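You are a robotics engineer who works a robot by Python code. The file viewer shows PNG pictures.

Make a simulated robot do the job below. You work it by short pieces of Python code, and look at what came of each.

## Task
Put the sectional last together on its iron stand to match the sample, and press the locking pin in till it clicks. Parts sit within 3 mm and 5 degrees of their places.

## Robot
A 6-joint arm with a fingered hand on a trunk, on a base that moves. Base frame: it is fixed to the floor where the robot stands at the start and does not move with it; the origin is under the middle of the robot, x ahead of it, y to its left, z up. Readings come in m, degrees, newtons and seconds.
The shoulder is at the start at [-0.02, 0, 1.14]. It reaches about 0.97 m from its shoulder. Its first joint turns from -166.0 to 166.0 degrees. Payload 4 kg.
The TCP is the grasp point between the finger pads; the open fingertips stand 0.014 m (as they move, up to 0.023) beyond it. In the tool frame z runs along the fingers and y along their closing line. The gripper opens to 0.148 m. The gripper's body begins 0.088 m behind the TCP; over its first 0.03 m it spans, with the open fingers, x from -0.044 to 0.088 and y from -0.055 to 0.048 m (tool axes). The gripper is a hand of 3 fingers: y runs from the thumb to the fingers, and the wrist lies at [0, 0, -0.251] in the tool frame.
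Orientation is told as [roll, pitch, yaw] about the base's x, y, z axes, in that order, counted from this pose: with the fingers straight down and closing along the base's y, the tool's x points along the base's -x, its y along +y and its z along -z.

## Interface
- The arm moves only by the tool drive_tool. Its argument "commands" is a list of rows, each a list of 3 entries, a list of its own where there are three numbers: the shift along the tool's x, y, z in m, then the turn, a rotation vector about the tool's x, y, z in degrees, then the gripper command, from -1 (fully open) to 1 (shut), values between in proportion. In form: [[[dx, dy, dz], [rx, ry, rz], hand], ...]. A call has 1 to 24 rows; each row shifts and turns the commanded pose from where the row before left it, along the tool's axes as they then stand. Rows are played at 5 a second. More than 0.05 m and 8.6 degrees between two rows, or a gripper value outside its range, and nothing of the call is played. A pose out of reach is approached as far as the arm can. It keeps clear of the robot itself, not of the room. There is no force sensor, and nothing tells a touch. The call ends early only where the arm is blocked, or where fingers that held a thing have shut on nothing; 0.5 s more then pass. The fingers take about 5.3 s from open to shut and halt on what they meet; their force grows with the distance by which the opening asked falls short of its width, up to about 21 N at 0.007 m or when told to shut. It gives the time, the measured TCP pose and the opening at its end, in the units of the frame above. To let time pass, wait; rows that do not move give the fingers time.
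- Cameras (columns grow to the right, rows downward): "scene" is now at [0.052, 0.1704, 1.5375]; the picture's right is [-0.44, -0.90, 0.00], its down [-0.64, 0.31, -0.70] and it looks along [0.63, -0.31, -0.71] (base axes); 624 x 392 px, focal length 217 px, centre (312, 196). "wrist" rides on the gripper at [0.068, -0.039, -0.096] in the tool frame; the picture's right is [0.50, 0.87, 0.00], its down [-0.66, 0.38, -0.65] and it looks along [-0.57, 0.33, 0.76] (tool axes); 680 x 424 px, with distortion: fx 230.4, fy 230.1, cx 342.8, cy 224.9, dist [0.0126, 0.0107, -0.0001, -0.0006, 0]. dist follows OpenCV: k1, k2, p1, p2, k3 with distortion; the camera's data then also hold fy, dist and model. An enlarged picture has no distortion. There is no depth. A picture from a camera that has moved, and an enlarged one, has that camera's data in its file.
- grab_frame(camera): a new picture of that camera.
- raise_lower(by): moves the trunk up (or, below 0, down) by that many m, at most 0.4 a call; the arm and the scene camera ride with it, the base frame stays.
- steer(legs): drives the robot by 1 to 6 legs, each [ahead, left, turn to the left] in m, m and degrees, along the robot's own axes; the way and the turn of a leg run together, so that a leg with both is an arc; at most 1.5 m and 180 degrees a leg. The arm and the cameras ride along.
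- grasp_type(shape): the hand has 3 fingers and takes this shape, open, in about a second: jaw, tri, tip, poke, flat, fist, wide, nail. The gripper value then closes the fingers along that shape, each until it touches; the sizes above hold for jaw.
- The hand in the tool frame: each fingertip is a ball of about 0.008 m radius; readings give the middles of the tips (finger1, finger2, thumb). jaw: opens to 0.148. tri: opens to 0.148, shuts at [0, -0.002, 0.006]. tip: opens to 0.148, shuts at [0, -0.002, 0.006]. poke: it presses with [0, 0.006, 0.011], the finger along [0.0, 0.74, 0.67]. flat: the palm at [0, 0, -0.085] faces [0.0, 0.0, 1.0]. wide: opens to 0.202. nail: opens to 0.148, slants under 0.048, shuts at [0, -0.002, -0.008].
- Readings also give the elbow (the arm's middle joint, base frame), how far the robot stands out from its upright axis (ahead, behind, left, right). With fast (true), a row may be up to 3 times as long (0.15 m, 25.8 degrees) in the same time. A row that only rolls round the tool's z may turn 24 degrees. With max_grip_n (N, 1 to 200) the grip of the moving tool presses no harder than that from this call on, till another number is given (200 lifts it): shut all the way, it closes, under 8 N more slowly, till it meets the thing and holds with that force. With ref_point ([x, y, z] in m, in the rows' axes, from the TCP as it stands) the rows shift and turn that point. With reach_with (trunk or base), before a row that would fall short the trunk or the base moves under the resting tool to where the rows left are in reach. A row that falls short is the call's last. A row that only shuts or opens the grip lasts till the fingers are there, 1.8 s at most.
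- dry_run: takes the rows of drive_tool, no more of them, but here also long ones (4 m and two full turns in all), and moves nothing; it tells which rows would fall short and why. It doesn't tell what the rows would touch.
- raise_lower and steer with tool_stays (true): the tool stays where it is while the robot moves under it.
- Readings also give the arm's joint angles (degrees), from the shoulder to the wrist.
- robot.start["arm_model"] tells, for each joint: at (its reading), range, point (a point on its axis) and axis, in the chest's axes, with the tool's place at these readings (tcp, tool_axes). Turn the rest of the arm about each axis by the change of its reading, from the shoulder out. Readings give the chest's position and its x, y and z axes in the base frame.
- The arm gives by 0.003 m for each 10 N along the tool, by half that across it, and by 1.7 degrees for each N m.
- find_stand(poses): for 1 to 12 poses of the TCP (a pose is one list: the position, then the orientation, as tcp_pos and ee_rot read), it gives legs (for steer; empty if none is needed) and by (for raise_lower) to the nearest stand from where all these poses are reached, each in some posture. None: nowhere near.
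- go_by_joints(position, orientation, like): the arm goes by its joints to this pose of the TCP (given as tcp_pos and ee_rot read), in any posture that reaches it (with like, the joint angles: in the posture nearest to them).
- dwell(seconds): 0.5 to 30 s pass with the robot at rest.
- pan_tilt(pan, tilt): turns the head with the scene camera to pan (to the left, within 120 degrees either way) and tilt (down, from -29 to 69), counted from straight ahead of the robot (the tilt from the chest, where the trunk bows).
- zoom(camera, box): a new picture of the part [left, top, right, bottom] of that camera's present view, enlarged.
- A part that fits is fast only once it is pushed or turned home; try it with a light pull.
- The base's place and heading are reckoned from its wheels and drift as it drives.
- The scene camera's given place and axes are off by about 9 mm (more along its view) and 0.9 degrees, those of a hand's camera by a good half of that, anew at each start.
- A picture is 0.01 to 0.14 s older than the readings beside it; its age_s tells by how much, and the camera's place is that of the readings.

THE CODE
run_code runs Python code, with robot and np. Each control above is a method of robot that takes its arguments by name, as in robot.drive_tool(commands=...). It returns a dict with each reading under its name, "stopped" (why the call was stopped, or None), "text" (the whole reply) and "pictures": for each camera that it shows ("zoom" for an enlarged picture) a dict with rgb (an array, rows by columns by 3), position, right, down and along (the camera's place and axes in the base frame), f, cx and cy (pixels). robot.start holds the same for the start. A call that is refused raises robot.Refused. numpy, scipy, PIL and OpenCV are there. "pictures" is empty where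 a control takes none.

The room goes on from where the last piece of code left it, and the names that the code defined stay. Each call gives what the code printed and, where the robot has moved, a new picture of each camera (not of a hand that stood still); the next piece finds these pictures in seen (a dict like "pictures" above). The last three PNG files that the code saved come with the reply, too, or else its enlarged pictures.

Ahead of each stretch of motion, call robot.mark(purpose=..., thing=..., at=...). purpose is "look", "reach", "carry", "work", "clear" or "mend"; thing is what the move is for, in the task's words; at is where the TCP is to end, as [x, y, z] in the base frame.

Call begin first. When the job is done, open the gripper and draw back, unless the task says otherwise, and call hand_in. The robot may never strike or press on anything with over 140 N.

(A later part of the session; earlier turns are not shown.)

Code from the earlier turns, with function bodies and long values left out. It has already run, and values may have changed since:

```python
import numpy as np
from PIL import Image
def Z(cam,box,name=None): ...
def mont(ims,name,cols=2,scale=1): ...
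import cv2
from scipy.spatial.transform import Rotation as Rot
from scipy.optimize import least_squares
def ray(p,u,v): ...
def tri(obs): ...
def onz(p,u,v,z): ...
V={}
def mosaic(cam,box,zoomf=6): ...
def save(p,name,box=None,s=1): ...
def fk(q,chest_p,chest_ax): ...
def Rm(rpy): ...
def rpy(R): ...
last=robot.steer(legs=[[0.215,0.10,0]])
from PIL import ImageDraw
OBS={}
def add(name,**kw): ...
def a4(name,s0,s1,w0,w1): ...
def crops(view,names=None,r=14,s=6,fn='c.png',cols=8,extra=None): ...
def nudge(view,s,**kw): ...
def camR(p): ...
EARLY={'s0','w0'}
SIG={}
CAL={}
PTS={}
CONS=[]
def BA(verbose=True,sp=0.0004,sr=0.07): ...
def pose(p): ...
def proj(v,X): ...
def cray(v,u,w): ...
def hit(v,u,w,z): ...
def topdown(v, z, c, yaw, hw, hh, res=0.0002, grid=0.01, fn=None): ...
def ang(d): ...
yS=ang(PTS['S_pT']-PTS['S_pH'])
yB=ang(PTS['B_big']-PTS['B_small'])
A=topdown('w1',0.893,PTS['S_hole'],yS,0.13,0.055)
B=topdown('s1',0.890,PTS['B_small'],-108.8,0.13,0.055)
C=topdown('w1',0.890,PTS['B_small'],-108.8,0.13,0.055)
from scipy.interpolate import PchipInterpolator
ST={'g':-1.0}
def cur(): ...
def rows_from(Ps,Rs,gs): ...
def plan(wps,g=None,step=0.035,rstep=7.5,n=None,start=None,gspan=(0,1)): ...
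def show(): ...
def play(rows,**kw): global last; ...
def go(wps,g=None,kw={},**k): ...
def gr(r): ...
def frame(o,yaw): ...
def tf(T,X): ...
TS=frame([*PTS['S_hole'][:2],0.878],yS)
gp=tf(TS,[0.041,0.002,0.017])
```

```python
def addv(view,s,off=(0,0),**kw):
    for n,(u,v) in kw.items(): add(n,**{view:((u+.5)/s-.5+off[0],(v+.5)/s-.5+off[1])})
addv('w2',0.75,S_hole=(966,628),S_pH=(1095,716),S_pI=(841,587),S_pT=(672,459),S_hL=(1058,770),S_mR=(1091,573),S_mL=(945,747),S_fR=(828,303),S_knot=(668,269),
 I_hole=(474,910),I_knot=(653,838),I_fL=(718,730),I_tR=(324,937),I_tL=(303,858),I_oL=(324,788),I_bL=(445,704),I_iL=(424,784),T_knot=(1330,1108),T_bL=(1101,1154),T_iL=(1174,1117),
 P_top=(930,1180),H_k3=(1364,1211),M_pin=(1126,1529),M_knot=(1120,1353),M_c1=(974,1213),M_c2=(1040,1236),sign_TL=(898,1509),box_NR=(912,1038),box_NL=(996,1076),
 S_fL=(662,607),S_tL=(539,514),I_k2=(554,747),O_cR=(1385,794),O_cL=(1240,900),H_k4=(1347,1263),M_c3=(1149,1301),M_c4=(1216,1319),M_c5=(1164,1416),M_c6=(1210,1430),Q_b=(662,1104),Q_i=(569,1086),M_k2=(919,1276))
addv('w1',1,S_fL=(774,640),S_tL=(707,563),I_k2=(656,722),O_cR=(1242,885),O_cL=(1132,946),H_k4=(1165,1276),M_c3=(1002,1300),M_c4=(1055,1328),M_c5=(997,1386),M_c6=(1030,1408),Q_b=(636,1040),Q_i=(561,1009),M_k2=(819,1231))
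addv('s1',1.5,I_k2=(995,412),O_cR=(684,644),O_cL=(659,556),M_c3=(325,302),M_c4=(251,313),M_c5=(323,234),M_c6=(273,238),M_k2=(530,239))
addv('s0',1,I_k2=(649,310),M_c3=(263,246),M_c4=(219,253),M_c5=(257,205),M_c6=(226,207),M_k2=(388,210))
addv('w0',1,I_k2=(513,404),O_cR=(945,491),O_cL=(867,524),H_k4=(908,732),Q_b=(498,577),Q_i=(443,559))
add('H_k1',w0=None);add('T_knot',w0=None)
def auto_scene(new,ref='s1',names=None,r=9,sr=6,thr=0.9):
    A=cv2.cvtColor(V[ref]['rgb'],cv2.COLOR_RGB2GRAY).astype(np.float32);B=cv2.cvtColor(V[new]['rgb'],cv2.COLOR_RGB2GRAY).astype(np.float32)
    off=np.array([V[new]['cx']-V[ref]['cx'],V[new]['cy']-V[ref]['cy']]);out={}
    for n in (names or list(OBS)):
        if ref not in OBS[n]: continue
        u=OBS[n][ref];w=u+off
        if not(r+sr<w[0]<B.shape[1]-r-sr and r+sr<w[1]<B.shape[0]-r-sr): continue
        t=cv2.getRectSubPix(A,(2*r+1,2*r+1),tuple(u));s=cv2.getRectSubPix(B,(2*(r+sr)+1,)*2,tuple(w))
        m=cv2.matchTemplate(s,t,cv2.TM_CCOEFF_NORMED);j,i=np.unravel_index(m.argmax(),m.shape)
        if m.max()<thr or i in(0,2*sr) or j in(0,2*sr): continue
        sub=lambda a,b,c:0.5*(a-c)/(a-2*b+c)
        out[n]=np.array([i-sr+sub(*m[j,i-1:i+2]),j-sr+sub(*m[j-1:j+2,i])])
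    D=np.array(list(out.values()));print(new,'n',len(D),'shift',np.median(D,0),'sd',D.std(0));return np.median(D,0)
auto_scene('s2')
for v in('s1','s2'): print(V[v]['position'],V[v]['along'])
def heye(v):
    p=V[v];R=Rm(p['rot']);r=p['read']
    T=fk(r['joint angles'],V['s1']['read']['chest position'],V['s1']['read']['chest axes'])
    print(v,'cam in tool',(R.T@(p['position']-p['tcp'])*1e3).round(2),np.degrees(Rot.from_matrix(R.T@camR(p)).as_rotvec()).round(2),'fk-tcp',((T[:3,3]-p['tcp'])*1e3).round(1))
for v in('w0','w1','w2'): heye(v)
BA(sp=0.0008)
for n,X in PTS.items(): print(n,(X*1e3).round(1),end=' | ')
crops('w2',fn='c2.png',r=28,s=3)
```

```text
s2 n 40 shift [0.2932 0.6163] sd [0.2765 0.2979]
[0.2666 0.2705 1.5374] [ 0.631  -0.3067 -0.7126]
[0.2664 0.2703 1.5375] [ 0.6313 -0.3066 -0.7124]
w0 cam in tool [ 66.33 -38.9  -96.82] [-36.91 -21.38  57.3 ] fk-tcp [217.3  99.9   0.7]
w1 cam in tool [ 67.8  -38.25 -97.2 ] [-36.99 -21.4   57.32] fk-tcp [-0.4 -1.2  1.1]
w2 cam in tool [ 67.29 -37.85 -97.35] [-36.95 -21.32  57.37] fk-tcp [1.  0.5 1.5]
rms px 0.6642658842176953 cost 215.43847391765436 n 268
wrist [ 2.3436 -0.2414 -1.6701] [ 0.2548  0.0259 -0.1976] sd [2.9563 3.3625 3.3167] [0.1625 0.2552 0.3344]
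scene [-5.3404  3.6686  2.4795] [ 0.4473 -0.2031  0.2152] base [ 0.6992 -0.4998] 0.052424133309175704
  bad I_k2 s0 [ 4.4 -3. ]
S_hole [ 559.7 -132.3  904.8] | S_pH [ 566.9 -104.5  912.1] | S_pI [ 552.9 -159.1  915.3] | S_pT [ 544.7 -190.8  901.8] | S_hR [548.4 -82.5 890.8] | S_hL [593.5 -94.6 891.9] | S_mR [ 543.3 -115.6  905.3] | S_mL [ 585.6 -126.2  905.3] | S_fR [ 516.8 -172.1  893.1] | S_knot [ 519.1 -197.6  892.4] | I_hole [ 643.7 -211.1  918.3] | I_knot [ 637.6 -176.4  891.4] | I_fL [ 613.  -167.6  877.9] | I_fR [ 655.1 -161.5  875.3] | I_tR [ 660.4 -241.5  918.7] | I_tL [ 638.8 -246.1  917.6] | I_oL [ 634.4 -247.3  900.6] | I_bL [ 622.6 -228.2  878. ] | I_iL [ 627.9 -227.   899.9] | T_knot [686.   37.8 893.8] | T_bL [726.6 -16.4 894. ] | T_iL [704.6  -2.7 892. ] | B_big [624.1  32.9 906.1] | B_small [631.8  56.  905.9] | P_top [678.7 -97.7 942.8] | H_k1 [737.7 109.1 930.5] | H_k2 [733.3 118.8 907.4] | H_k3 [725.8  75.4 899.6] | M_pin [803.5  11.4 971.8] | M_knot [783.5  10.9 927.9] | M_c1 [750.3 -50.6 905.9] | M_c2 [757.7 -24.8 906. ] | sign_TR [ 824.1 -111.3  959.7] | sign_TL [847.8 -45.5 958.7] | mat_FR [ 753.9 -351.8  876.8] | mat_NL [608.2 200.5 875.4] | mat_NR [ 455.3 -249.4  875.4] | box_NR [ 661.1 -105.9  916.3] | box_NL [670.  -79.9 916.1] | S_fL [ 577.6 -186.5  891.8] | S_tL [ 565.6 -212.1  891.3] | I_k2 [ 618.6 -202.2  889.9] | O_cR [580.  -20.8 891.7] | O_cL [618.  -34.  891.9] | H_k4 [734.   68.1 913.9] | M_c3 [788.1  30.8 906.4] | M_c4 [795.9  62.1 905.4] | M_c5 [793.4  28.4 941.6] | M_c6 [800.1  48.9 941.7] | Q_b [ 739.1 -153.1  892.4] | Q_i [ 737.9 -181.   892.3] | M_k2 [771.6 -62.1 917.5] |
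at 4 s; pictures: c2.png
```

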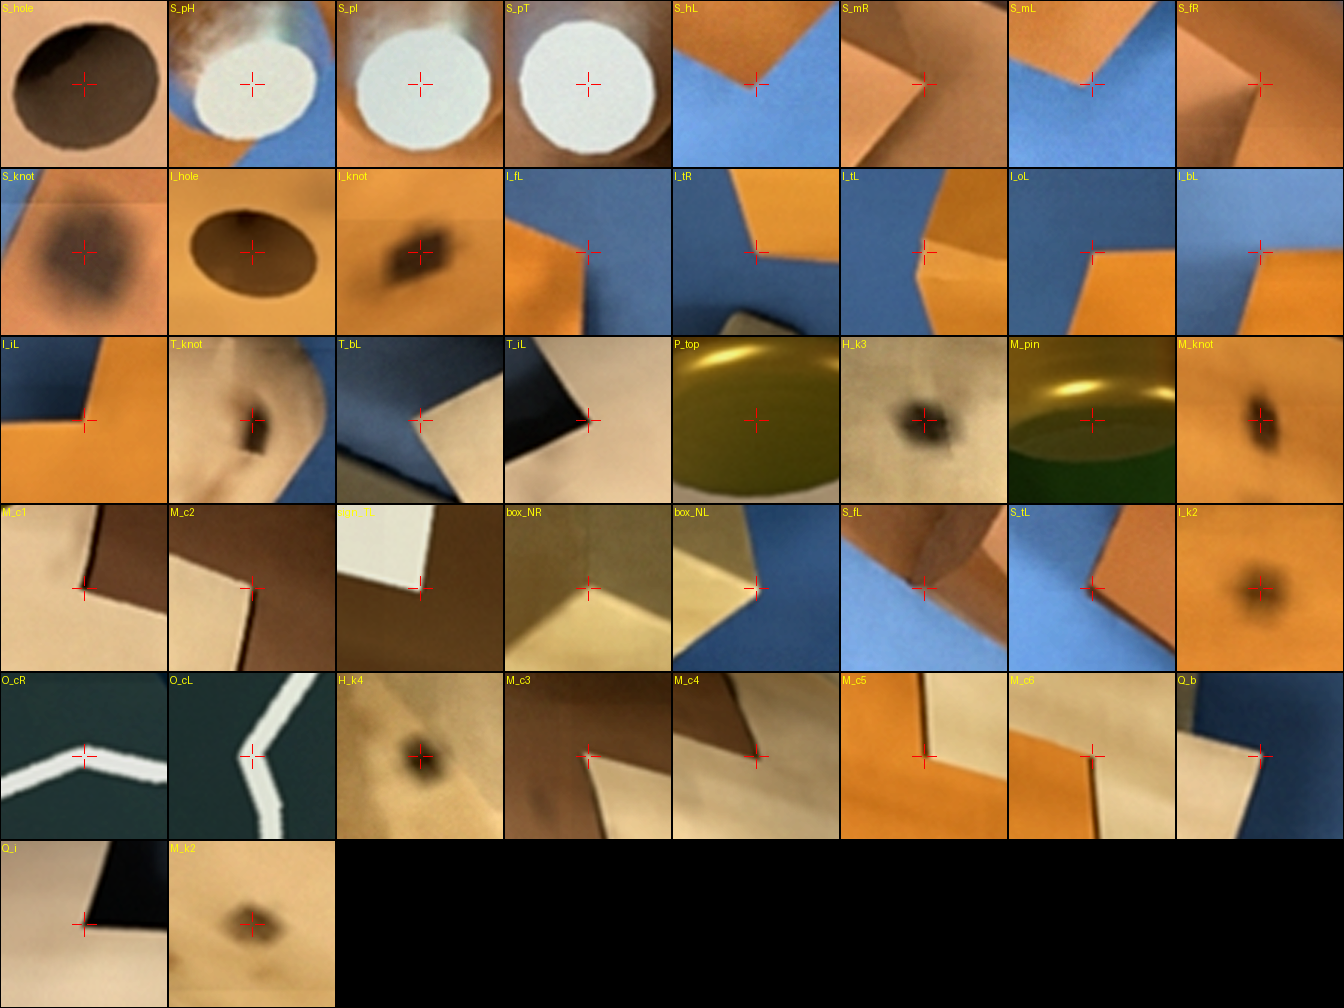

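```python
nudge('w2',3,S_hole=(2,3),S_pH=(3,5),S_pI=(3,4),S_pT=(-1,3),S_hL=(-4,5),S_mL=(-8,3),S_knot=(2,4),I_hole=(2,1),I_knot=(-2,3),I_tR=(0,4),I_tL=(0,-10),T_knot=(2,4),T_bL=(-4,1),H_k3=(1,3),M_pin=(1,12),M_knot=(3,3),S_fL=(-8,0),I_k2=(0,4),Q_i=(0,3),box_NR=(0,4),box_NL=(3,4))
add('I_k2',s0=None)
CAMT=np.array([0.068,-0.039,-0.096])
Rtc=Rot.from_rotvec(np.radians([-36.95,-21.37,57.33])).as_matrix()   # nominal camera axes in the tool
def toolT(v):
    """tool pose in the fitted world from a wrist view"""
    R,P=pose(v);e=CAL['x'][:6]
    Rn=R@Rot.from_rotvec(e[3:]).as_matrix().T;Pn=P-Rn@e[:3]
    T=np.eye(4);T[:3,:3]=Rn@Rtc.T;T[:3,3]=Pn-T[:3,:3]@CAMT;return T
def ball(v,c,r=0.008):
    R,P=pose(v);d=c-P;D=np.linalg.norm(d);d/=D;a=np.cross(d,[0,0,1.]);a/=np.linalg.norm(a);b=np.cross(d,a)
    rr=r*np.sqrt(1-(r/D)**2);cc=c-d*r*r/D;t=np.linspace(0,2*np.pi,60)
    return cc+rr*(np.cos(t)[:,None]*a+np.sin(t)[:,None]*b)
def overlay(v,curves,center,half,size=440,col=(255,0,0)):
    p=V[v] if isinstance(v,str) else v
    u=proj(v,center);R,P=pose(v);r=half*p['f']/((np.array(center)-P)@R[:,2]);s=size/2/r
    M=np.array([[s,0,-(u[0]-r)*s],[0,s,-(u[1]-r)*s]]);c=cv2.warpAffine(p['rgb'],M,(size,size),flags=cv2.INTER_CUBIC)
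    for k,C in enumerate(curves):
        q=(proj(v,C)-(u-r))*s
        cv2.polylines(c,[np.round(q*16).astype(np.int32)],False,col,1,cv2.LINE_AA,4)
    return c
V['w2full']=dict(V['w2'])
T=toolT('w2');print(T[:3,3],rpy(T[:3,:3]))
tips=tf(T,last['fingertips'])
mont([overlay(v,[ball(v,t)],t,0.02) for v in('w2','s2') for t in tips],'m1.png',cols=3)
```

```text
[ 0.5539 -0.1734  0.9758] [  0.0895   0.1519 -14.5171]
at 4 s; pictures: m1.png
```

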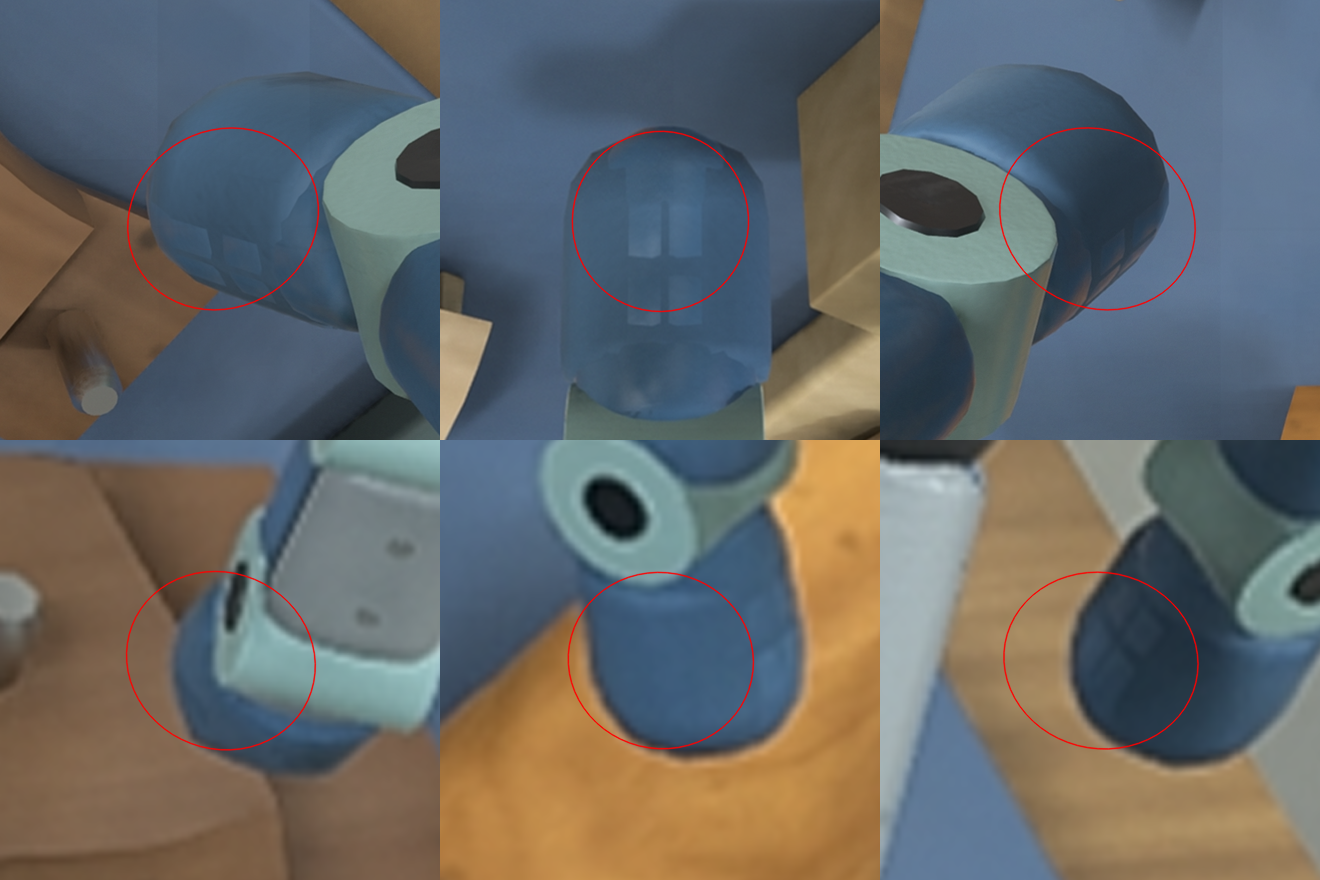

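```python
V['s1h']['R'],V['s1h']['P']=pose('s1')
sh=auto_scene('s2')
V['s2']['R'],V['s2']['P']=pose('s1');V['s2']['cx']+=sh[0];V['s2']['cy']+=sh[1]
def rawpx(v,u,w):
    K=np.array([[230.4,0,342.8],[0,230.1,224.9],[0,0,1]])
    x,y=cv2.undistortPoints(np.array([[[u+.5,w+.5]]],float),K,np.array([0.0126,0.0107,-0.0001,-0.0006,0]))[0,0]
    return (x*V[v]['f']+V[v]['cx'],y*V[v]['f']+V[v]['cy'])
sc_=lambda u,v,s:((u+.5)/s-.5,(v+.5)/s-.5)
# (view, wrist view, finger angle, side, joint id, px)
HO=[('w2','w2',-90,1,0,sc_(135,549,.75)),('w2','w2',30,-1,0,sc_(1391,511,.75)),('w2','w2',-90,1,1,rawpx('w2',100,209)),('w2','w2',30,-1,1,rawpx('w2',548,208)),
('s2','w2',150,-1,1,sc_(981,528,1.5)),('s2','w2',150,-1,0,sc_(962,594,1.5)),('s2','w2',-90,1,1,sc_(1349,604,1.5)),('s2','w2',-90,1,0,sc_(1299,666,1.5)),('s2','w2',30,1,1,sc_(1121,762,1.5)),('s2','w2',30,1,0,sc_(1096,821,1.5)),
('w1','w1',-90,1,2,rawpx('w1',143,139)),('w1','w1',-90,1,3,rawpx('w1',115,208.5)),('w1','w1',30,-1,2,rawpx('w1',525,138.5)),('w1','w1',30,-1,3,rawpx('w1',551,208)),
('s1h','w1',150,-1,3,sc_(241,436,1.5)),('s1h','w1',150,-1,2,sc_(161,503,1.5)),('s1h','w1',30,1,3,sc_(576,680,1.5)),('s1h','w1',30,1,2,sc_(537,796,1.5))]
def handfit(HO,verbose=True):
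    Ts={w:toolT(w) for w in{h[1] for h in HO}}
    def res(x):
        D=np.eye(4);D[:3,:3]=Rot.from_rotvec(x[2:5]).as_matrix();D[:2,3]=x[:2];out=[]
        for v,w,a,s,j,px in HO:
            r,z=x[5+2*j:7+2*j];wd=x[13+j%2]
            if j==0: r=r+x[15+[30,150,-90].index(a)]
            c,sn=np.cos(np.radians(a)),np.sin(np.radians(a))
            X=tf(Ts[w]@D,[r*c-s*wd*sn,r*sn+s*wd*c,z]);o,d=cray(v,*px);e=(X-o)-d*((X-o)@d);out.append(e/(0.00015 if v[0]=='w' else 0.0004))
        return np.r_[np.concatenate(out),x[2:5]/np.radians(.3),x[15:18]/0.0008]
    s=least_squares(res,np.r_[np.zeros(5),0.06,-0.01,0.062,-0.04,0.078,-0.01,0.062,-0.04,0.009,0.01,0,0,0],x_scale=1e-3)
    print((s.x*1e3).round(2),np.degrees(s.x[2:5]).round(2),'cost',2*s.cost,'sd',np.sqrt(np.diag(np.linalg.inv(s.jac.T@s.jac)))[:2]*1e3);return s.x
hx=handfit(HO)
D=np.eye(4);D[:3,:3]=Rot.from_rotvec(hx[2:5]).as_matrix();D[:2,3]=hx[:2]
tips=tf(T@D,last['fingertips'])
mont([overlay(v,[ball(v,t)],t,0.02) for v in('w2','s2') for t in tips],'m1.png',cols=3)
```

```text
s2 n 40 shift [0.2932 0.6163] sd [0.2765 0.2979]
[  4.04  -2.74  11.55   3.63  -3.69  64.11 -16.7   67.43 -50.94  78.29 -18.22  66.66 -50.45   7.48   8.61   1.63   0.94  -2.58] [ 0.66  0.21 -0.21] cost 216.543712606876 sd [0.1321 0.1108]
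at 4 s; pictures: m1.png
```

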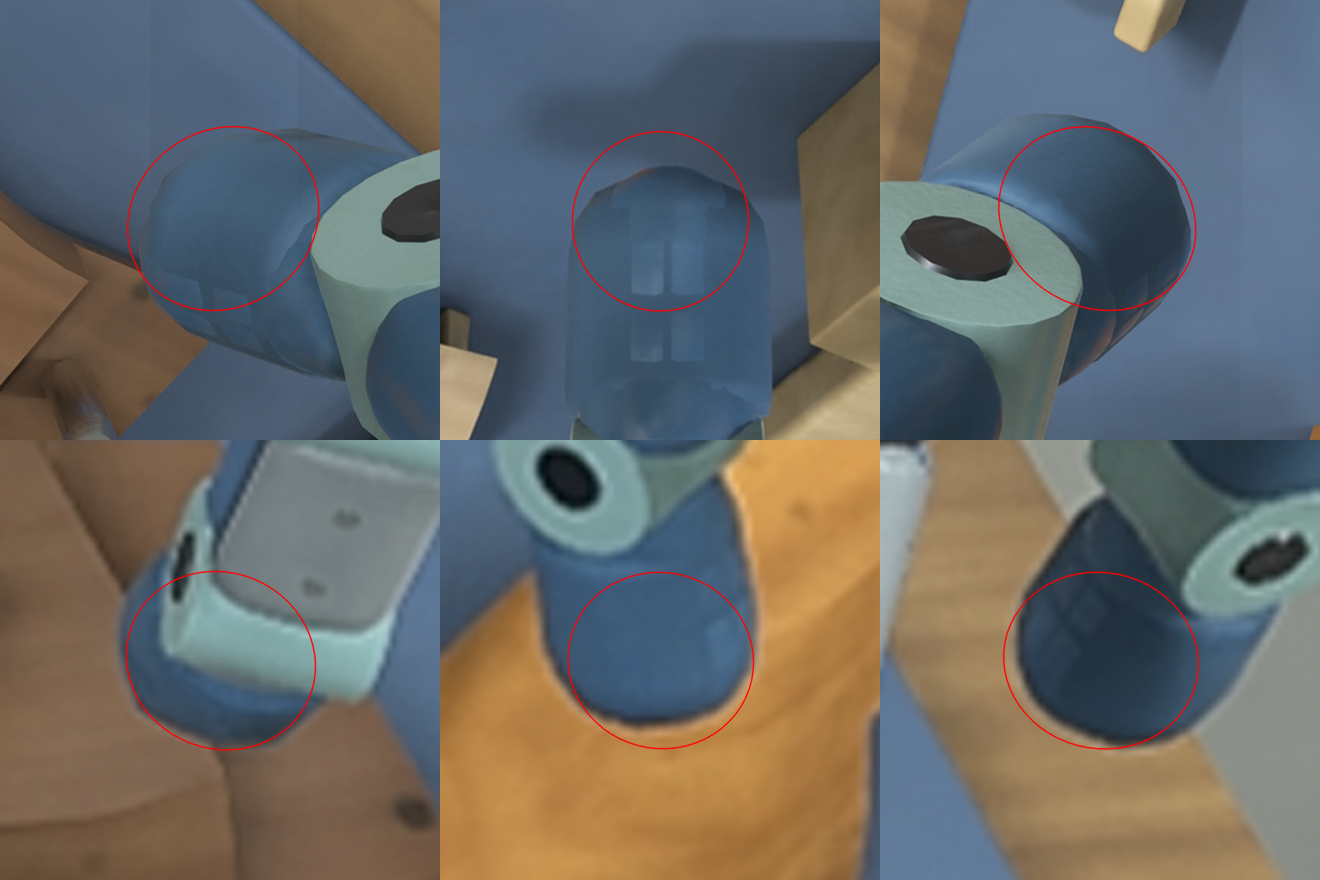

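```python
import inspect
PRI={'m':np.array([2.5,2.3,1.8])*1e-3,'s':0.0012}
def BA(verbose=True,sp=0.0006,sr=0.07):
    views=sorted({v for o in OBS.values() for v in o})
    names=[n for n in OBS if len(OBS[n])>=2]
    vi={v:i for i,v in enumerate(views)}
    X0=np.array([PTS[n] if n in PTS else tri([(V[v],*uv) for v,uv in OBS[n].items()])[0] for n in names])
    oi=[];pi=[];uv=[];sg=[]
    for k,n in enumerate(names):
        for v,u in OBS[n].items():
            oi.append(vi[v]);pi.append(k);uv.append([(u[0]-V[v]['cx'])/V[v]['f'],(u[1]-V[v]['cy'])/V[v]['f']])
            d=np.linalg.norm(X0[k]-V[v]['position'])
            sg.append(np.hypot(0.5/1300,SIG.get(n,0.00012)/d))
    oi=np.array(oi);pi=np.array(pi);uv=np.array(uv);sg=np.array(sg)
    Rn=np.array([camR(V[v]) for v in views]);Pn=np.array([V[v]['position'] for v in views])
    isw=np.array([V[v]['cam']=='wrist' for v in views]);ea=np.array([v in EARLY for v in views])
    nv=len(views)
    def poses(x):
        e=np.where(isw[:,None],x[0:6],x[6:12]);d=x[15:15+6*nv].reshape(-1,6)
        R=Rot.from_rotvec(d[:,3:]).as_matrix()@Rn@Rot.from_rotvec(e[:,3:]).as_matrix()
        P=Pn+np.einsum('nij,nj->ni',Rn,e[:,:3])+d[:,:3]
        Rb=Rot.from_rotvec([0,0,x[14]]).as_matrix()
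        R[ea]=Rb@R[ea];P[ea]=P[ea]@Rb.T+[x[12],x[13],0]
        return R,P
    pr=np.r_[[PRI['s']]*3,[np.radians(.5)]*3,[0.008]*3,[np.radians(.9)]*3,0.005,0.005,np.radians(.5),np.concatenate([[sp if w else 0.001]*3+[np.radians(sr)]*3 for w in isw])]
    pm=np.zeros(len(pr));pm[:3]=PRI['m']
    def rp(x):
        R,P=poses(x);X=x[15+6*nv:].reshape(-1,3)
        c=np.einsum('nji,nj->ni',R[oi],X[pi]-P[oi])
        return (c[:,:2]/c[:,2:]-uv)
    def res(x):
        r=rp(x)/sg[:,None];n=np.linalg.norm(r,axis=1,keepdims=True)
        r=r*np.sqrt(np.log1p((n/2.5)**2)+1e-18)/(n/2.5+1e-9)
        X=dict(zip(names,x[15+6*nv:].reshape(-1,3)))
        return np.concatenate([r.ravel(),(x[:15+6*nv]-pm)/pr]+[np.atleast_1d(c(X)) for c in CONS])
    x0=np.r_[np.zeros(15+6*nv),X0.ravel()]
    if 'x' in CAL:
        x0[:15]=CAL['x']
        for v in views:
            if v in CAL['d']: x0[15+6*vi[v]:21+6*vi[v]]=CAL['d'][v]
    s0=least_squares(lambda x:np.r_[(rp(x)/sg[:,None]).ravel(),(x[:15+6*nv]-pm)/pr],x0,x_scale=1e-3,loss='soft_l1',f_scale=3,max_nfev=12)
    s=least_squares(res,s0.x,x_scale=1e-3,max_nfev=20)
    x=s.x;R,P=poses(x);sd=np.sqrt(np.diag(np.linalg.pinv(s.jac.T@s.jac)))
    CAL['x']=x[:15];CAL['d']={v:x[15+6*i:21+6*i] for v,i in vi.items()}
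    for v,i in vi.items(): V[v]['R']=R[i];V[v]['P']=P[i]
    for v in V:
        if V[v].get('same'): V[v]['R'],V[v]['P']=pose(V[v]['same'])
    for n,X in zip(names,x[15+6*nv:].reshape(-1,3)): PTS[n]=X
    r=rp(x)
    if verbose:
        print('rms px %.2f cost %.0f n %d'%(np.sqrt(np.mean(r**2))*1350,2*s.cost,len(s.fun)-len(x)))
        print('wrist',(x[:3]*1e3).round(2),np.degrees(x[3:6]).round(2),'sd',(sd[:3]*1e3).round(2),np.degrees(sd[3:6]).round(2))
        for k in np.where(np.linalg.norm(r/sg[:,None],axis=1)>3.5)[0]: print('  bad',names[pi[k]],views[oi[k]],(r[k]*V[views[oi[k]]]['f']).round(1))
V['s2']['same']='s1';V['s1h']['same']='s1';V.pop('w2full')
def samez(ns,s): 
    return lambda X:(np.array([X[n][2] for n in ns])-np.mean([X[n][2] for n in ns]))/s
CONS[:]=[samez(['mat_FR','mat_NL','mat_NR'],0.0007),samez(['B_big','B_small'],0.0001),samez(['O_cR','O_cL'],0.0001),samez(['M_c1','M_c2','M_c3','M_c4'],0.0002)]
BA()
yB=ang(PTS['B_big']-PTS['B_small']);print(yB,PTS['B_small'],PTS['B_big'],PTS['O_cR'],PTS['S_hole'],[PTS[n][2] for n in('mat_FR','mat_NL','mat_NR')])
# outline pixels -> stand plane
def outline_pts(v,z,TB):
    im=V[v]['rgb'].astype(int);m=(im.min(2)>175)
    vs,us=np.nonzero(m);R,P=pose(v);d=np.c_[(us-V[v]['cx'])/V[v]['f'],(vs-V[v]['cy'])/V[v]['f'],np.ones(len(us))]@R.T
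    X=P+d*((z-P[2])/d[:,2])[:,None];L=tf(np.linalg.inv(TB),X)
    k=(L[:,0]>-0.113)&(L[:,0]<0.1)&(abs(L[:,1])<0.039)&~((abs(L[:,1])<0.016)&(abs(L[:,0])<0.05))
    return L[k]
import matplotlib;matplotlib.use('Agg');import matplotlib.pyplot as plt
zB=PTS['O_cR'][2];TB=frame([*PTS['B_small'][:2],zB],-108.8)
plt.figure(figsize=(14,6))
for v in('s0','s1','w0','w1','w2'):
    L=outline_pts(v,zB,TB)*1e3;plt.plot(L[:,0],L[:,1],'.',ms=1,label=v);print(v,L[:,0].min(),L[:,0].max())
plt.axis('equal');plt.grid();plt.legend();plt.tight_layout();plt.savefig('p.png')
yS=ang(PTS['S_pT']-PTS['S_pH']);TS=frame([*PTS['S_hole'][:2],PTS['S_hole'][2]-0.028],yS)
for n in PTS:
    if n[:2]=='S_': print(n,(tf(np.linalg.inv(TS),PTS[n])*1e3).round(1))
TM=frame([*PTS['M_pin'][:2],PTS['M_c1'][2]-0.015],-108.8)
for n in PTS:
    if n[:2]=='M_': print(n,(tf(np.linalg.inv(TM),PTS[n])*1e3).round(1))
```

```text
rms px 0.65 cost 265 n 277
wrist [2.86 1.87 1.29] [ 0.25 -0.04  0.01] sd [1.14 1.16 1.17] [0.12 0.2  0.25]
  bad I_tL s1 [1.1 2. ]
  bad I_tL w2 [-1.4  2.9]
  bad B_big w0 [0.  2.3]
  bad H_k2 s0 [2.1 1. ]
  bad M_c3 s1 [-1.3 -1.4]
  bad M_c5 s0 [-0.  -1.9]
-108.53221400961412 [0.6354 0.0572 0.9057] [0.6277 0.0342 0.9058] [ 0.5834 -0.0194  0.8914] [ 0.5628 -0.1305  0.9043] [np.float64(0.8754413402248464), np.float64(0.8753337042306599), np.float64(0.8750895254261014)]
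Traceback (most recent call last):
  File "code15", line 67, in <module>
    import matplotlib;matplotlib.use('Agg');import matplotlib.pyplot as plt
    ^^^^^^^^^^^^^^^^^
ModuleNotFoundError: No module named 'matplotlib'
at 4 s; pictures: none, as the robot has not moved
```

```python
COL=[(220,0,0),(0,150,0),(0,0,255),(200,120,0),(150,0,200),(0,170,170),(0,0,0),(255,0,255)]
def plot(sets,xl,yl,fn,s=6,lines=()):
    im=Image.new('RGB',(int((xl[1]-xl[0])*s),int((yl[1]-yl[0])*s)),'white');d=ImageDraw.Draw(im)
    X=lambda x:(x-xl[0])*s;Y=lambda y:(yl[1]-y)*s
    for g in range(int(np.ceil(xl[0]/10))*10,int(xl[1])+1,10): d.line([X(g),0,X(g),im.height],fill=(215,215,215));d.text((X(g)+2,1),str(g),fill=0)
    for g in range(int(np.ceil(yl[0]/10))*10,int(yl[1])+1,10): d.line([0,Y(g),im.width,Y(g)],fill=(215,215,215));d.text((1,Y(g)+1),str(g),fill=0)
    for k,S in enumerate(sets):
        r=0.5 if len(S)>200 else 2
        for p in S: d.ellipse([X(p[0])-r,Y(p[1])-r,X(p[0])+r,Y(p[1])+r],fill=COL[k%8])
    for k,S in enumerate(lines): d.line([(X(p[0]),Y(p[1])) for p in S],fill=COL[(k+len(sets))%8])
    if fn: im.save(fn)
    return np.array(im)
zB=PTS['O_cR'][2];TB=frame([*PTS['B_small'][:2],zB],-108.8)
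OL={v:outline_pts(v,zB,TB)*1e3 for v in('s0','s1','w0','w1','w2')}
for v,L in OL.items(): print(v,L[:,0].min(),L[:,0].max())
plot(list(OL.values()),(-120,105),(-45,45),'p.png')
yS=ang(PTS['S_pT']-PTS['S_pH']);TS=frame([*PTS['S_hole'][:2],PTS['S_hole'][2]-0.028],yS);print(yS)
for n in PTS:
    if n[:2]=='S_': print(n,(tf(np.linalg.inv(TS),PTS[n])*1e3).round(1))
TM=frame([*PTS['M_pin'][:2],PTS['M_c1'][2]-0.015],-108.8)
for n in PTS:
    if n[:2]=='M_': print(n,(tf(np.linalg.inv(TM),PTS[n])*1e3).round(1))
mont([topdown('w2',TS[2,3]+0.003,PTS['S_hole'],yS,0.13,0.05),topdown('w2',TS[2,3]+0.028,PTS['S_hole'],yS,0.13,0.05),topdown('s1',TM[2,3]+0.005,PTS['M_pin'],-108.8,0.13,0.05)],'m1.png',cols=1)
```

```text
s0 -105.80068418670541 95.15822501070917
s1 -105.89972465472842 94.82275006399757
w0 -105.46539137172233 95.41375387971584
w1 -105.32124214540146 95.34440682950759
w2 -7.990939248299689 95.31856423636206
-104.61377441081096
S_hole [ 0.  0. 28.]
S_pH [-28.7   0.1  35.4]
S_pI [27.7  0.1 38.4]
S_pT [60.4  0.1 24.9]
S_hR [-45.3 -23.3  14. ]
S_hL [-44.8  23.5  15.1]
S_mR [-12.  -20.1  28.5]
S_mL [-12.2  23.8  28.3]
S_fR [ 49.3 -31.6  16.3]
S_knot [ 73.2 -23.   15.3]
S_fL [48.8 30.  16.7]
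S_tL [75.9 25.6 14.3]
M_pin [ 0.   0.  81.4]
M_knot [  6.6 -18.8  37.3]
M_c1 [ 75.4 -30.5  15. ]
M_c2 [ 48.6 -31.6  15.1]
M_c3 [-14.1 -20.3  15.2]
M_c4 [-45.7 -23.4  14.8]
M_c5 [-13.1 -14.8  50.8]
M_c6 [-34.7 -15.   50.9]
M_k2 [79.5 -6.6 26.5]
at 4 s; pictures: p.png, m1.png
```

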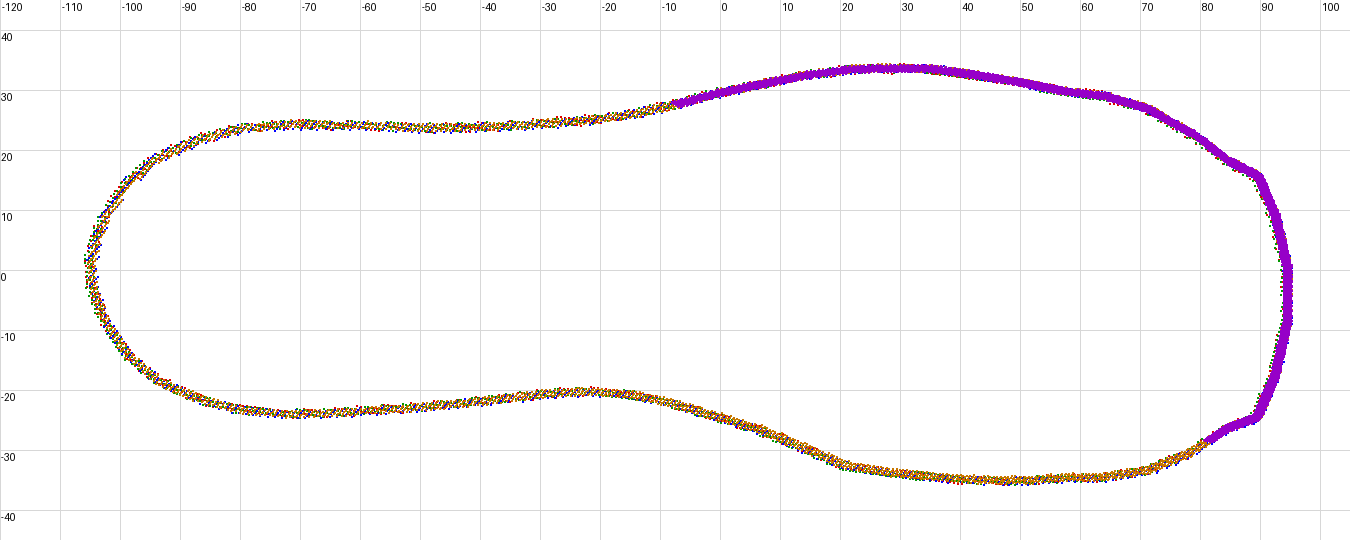

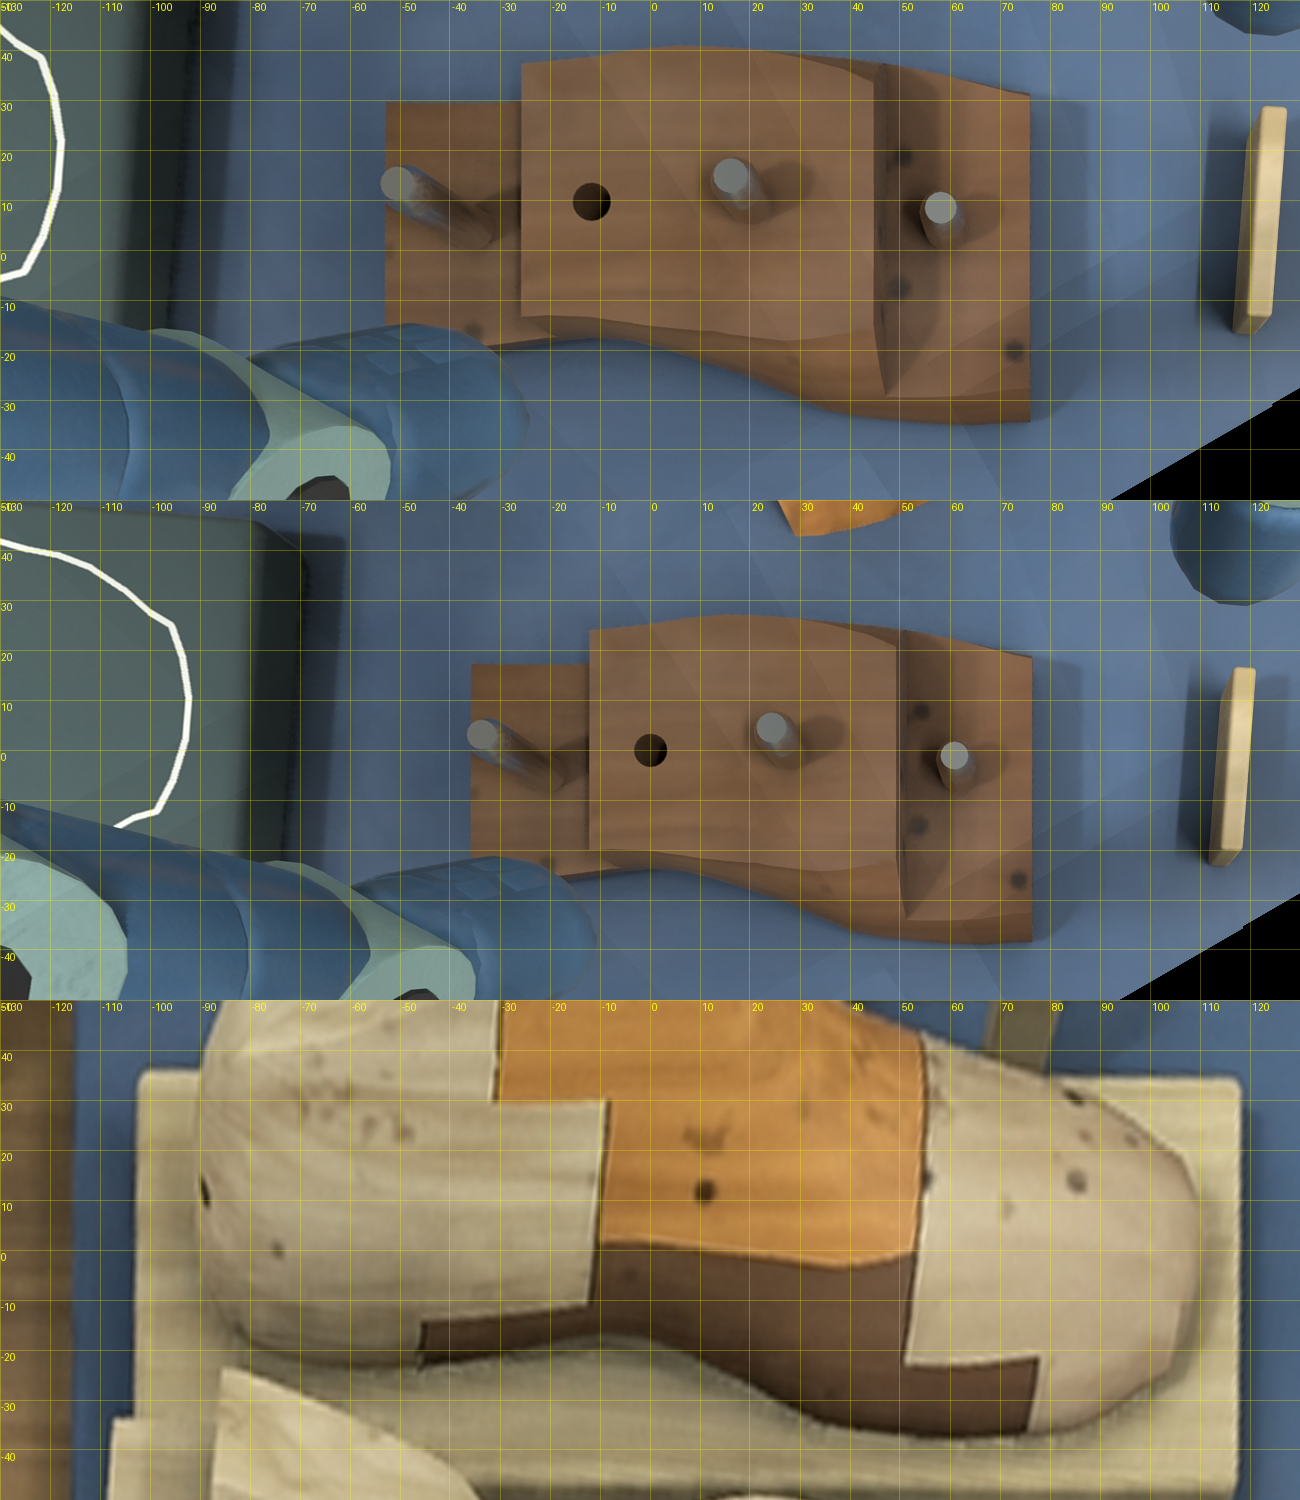

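```python
def sample(v,X):
    uv=proj(v,X).astype(np.float32);p=V[v] if isinstance(v,str) else v
    return cv2.remap(p['rgb'],uv[...,0],uv[...,1],cv2.INTER_CUBIC).astype(float)
def edge(v,T,a,b,nrm,w=0.004):
    a,b,nrm=np.array(a)*1e-3,np.array(b)*1e-3,np.array(nrm,float);t=np.arange(-w,w,0.00005)
    X=a+(b-a)*np.linspace(0,1,40)[:,None,None]+t[None,:,None]*nrm
    pr=sample(v,tf(T,X)).mean(0);g=np.linalg.norm(np.gradient(cv2.GaussianBlur(pr,(1,0),0.01,sigmaY=3),axis=0),axis=1)
    return round(float(t[g.argmax()]*1e3),2)
print('TM z',TM[2,3],'TB z',TB[2,3],'TS z',TS[2,3])
for v in('s0','s1'):
    print(v,'stand',-116+edge(v,TB,(-116,5,-1),(-116,30,-1),(1,0,0)),106+edge(v,TB,(106,-30,-1),(106,30,-1),(1,0,0)),
      'far',[40+edge(v,TB,(x,40,-1),(x+30,40,-1),(0,1,0)) for x in(-110,-50,30,70)],
      'board',-104+edge(v,TM,(-104,5,-1),(-104,25,-1),(1,0,0)),119+edge(v,TM,(119,-30,-1),(119,25,-1),(1,0,0)),'far',40+edge(v,TM,(95,40,-1),(115,40,-1),(0,1,0)))
    print('  seams',[x+edge(v,TM,(x,y,z0),(x,y,z1),(1,0,0),0.002) for x,y,z0,z1 in((75.5,-31.5,5,12),(48.6,-30.5,17,22),(-45.7,-23.5,8,13),(-13,-20.3,17,25))])
mont([topdown('w1',TM[2,3],tf(TM,[0.1,0,0]),-108.8,0.04,0.05,res=0.000125),topdown('w1',TB[2,3],tf(TB,[0.087,0,0]),-108.8,0.04,0.05,res=0.000125)],'m1.png',cols=2)
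```

```text
TM z 0.89034759488325 TB z 0.891384354356974 TS z 0.8763479986324653
s0 stand -116.55 105.7 far [39.95, 39.85, 36.2, 40.5] board -102.8 120.0 far 40.85
  seams [75.65, 48.9, -46.25, -13.6]
s1 stand -117.4 105.0 far [39.9, 39.8, 39.35, 39.15] board -103.05 119.6 far 40.35
  seams [76.05, 48.550000000000004, -46.45, -13.75]
at 4 s; pictures: m1.png
```

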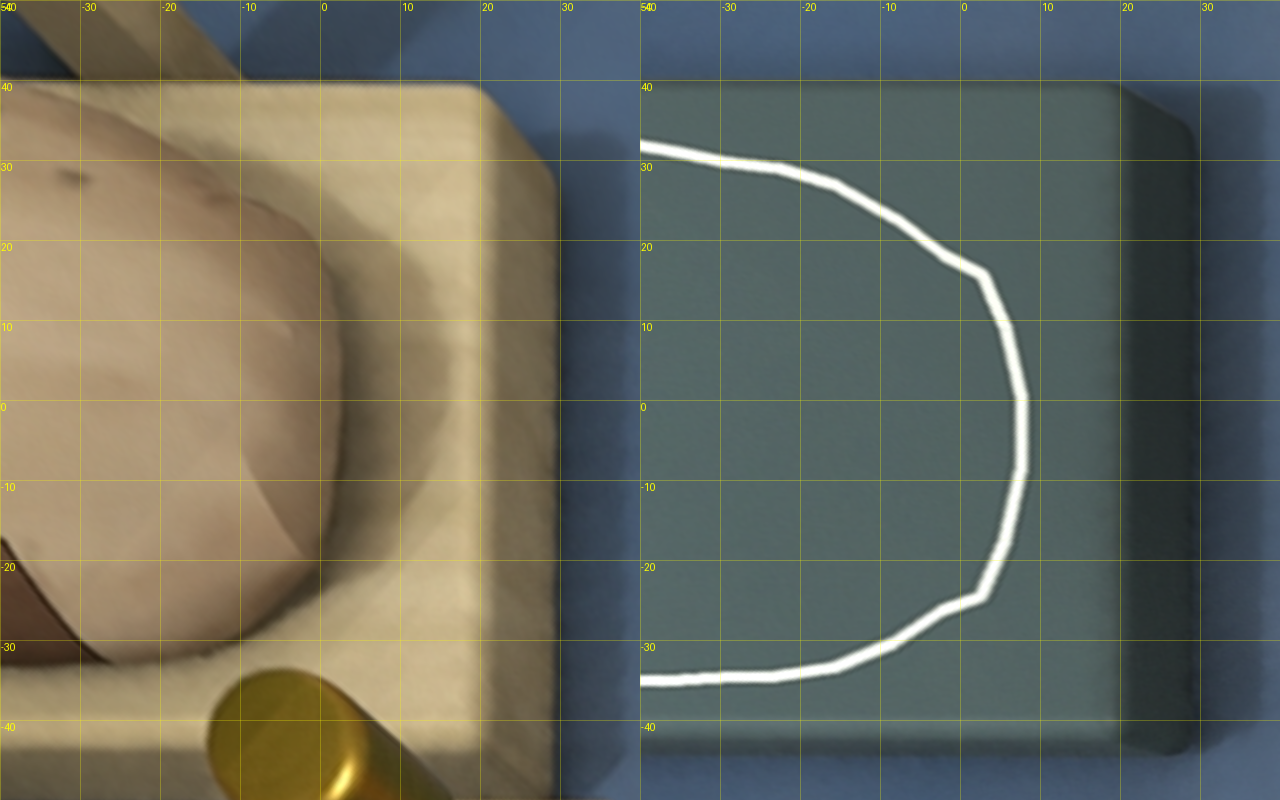

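```python
def vec(T): return np.r_[T[:3,3],rpy(T[:3,:3])]
def mat(q):
    T=np.eye(4);T[:3,:3]=Rm(q[3:]);T[:3,3]=q[:3];return T
q0=vec(toolT('w2'));print(q0)
gp=tf(TS,[0.042,0.002,0]);gp[2]=0.894
robot.mark(purpose='reach',thing='sole section of the last',at=[float(x) for x in gp])
go([[gp[0],gp[1],0.93,0,0,yS+90],[gp[0],gp[1],gp[2],0,0,yS+90]],g=gr(0.051),start=q0,step=0.025)
V['w3']=mosaic('wrist',[150,60,540,330],4)
save(V['w3'],'w3.png',s=0.8)
Z('scene',[350,200,430,252],'z.png')
```

```text
[  0.5537  -0.1731   0.9758   0.0908   0.1497 -14.5168]
{'stopped': None, 'clock': 5.5, 'tcp_pos': [0.554, -0.1728, 0.8932], 'ee_rot': [0.0, -0.3, -14.5], 'opening': 0.0856, 'fingertips': [[0.0436, 0.0257, 0.0061], [-0.0439, 0.0261, 0.006], [0.0004, -0.0503, 0.0059]], 'joint angles': [37.8, 29.6, 0.0, 115.3, 8.6, 29.7, -120.3], 'chest position': [0.1656, 0.0991, 1.1444]}
at 5 s; pictures: scene, wrist, w3.png, z.png
```

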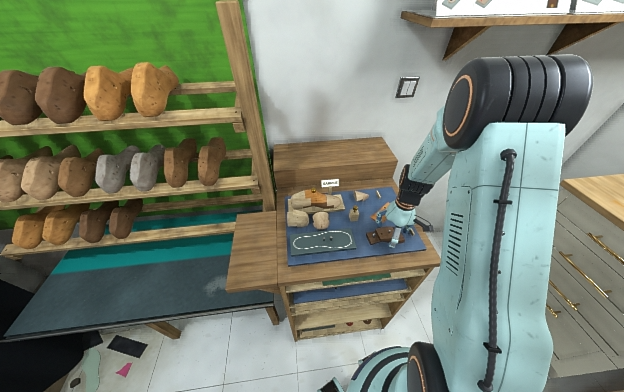

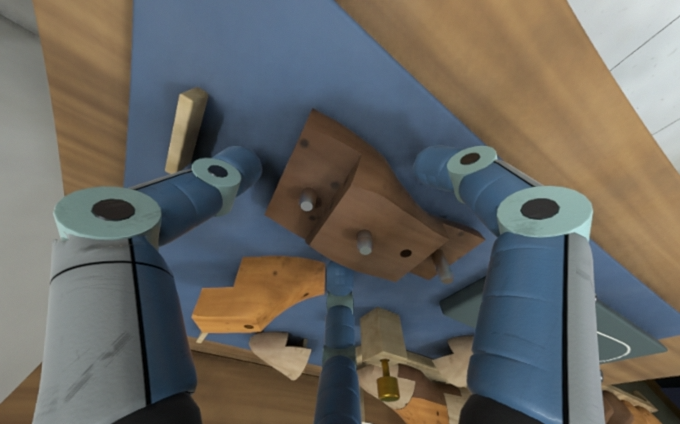

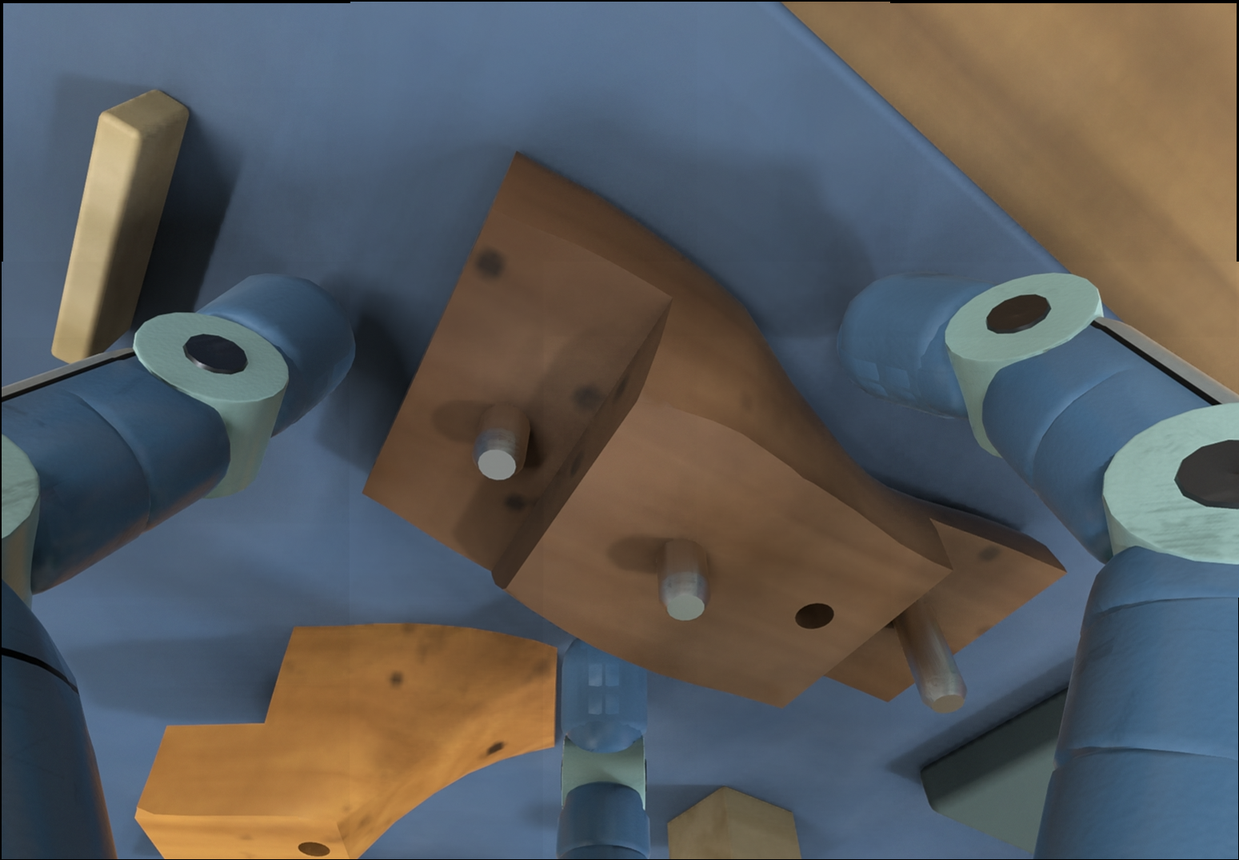

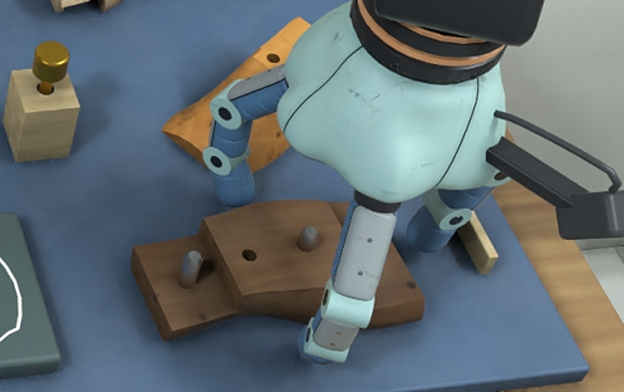

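```python
addv('w3',0.8,S_hole=(814,615),S_pH=(948,704),S_pI=(685,606),S_pT=(497,464),S_hL=(889,702),S_hR=(1067,572),S_mR=(951,569),S_mL=(783,708),S_fR=(672,297),S_knot=(489,262),S_tL=(363,492),
 I_hole=(314,849),I_knot=(494,748),I_fL=(557,648),I_oL=(166,726),I_bL=(294,627),I_iL=(265,723),I_k2=(396,679))
V['w3b']=mosaic('wrist',[180,240,490,424],5);V['w3b']['same']='w3'
play([[[0,0,0],[0,0,0],1]])
V['w4']=mosaic('wrist',[200,90,500,310],4)
save(V['w4'],'w4.png');crops('w3',fn='c.png',r=28,s=3)
```

```text
{'stopped': None, 'clock': 7.2, 'tcp_pos': [0.5541, -0.173, 0.8933], 'ee_rot': [0.2, -0.3, -14.6], 'opening': 0.0627, 'fingertips': [[0.0342, 0.0201, 0.0061], [-0.0342, 0.0191, 0.0054], [-0.0001, -0.0365, 0.0048]], 'joint angles': [37.8, 29.6, 0.0, 115.3, 8.8, 29.7, -120.5], 'chest position': [0.1657, 0.099, 1.1444]}
at 7 s; pictures: scene, wrist, w4.png, c.png
```

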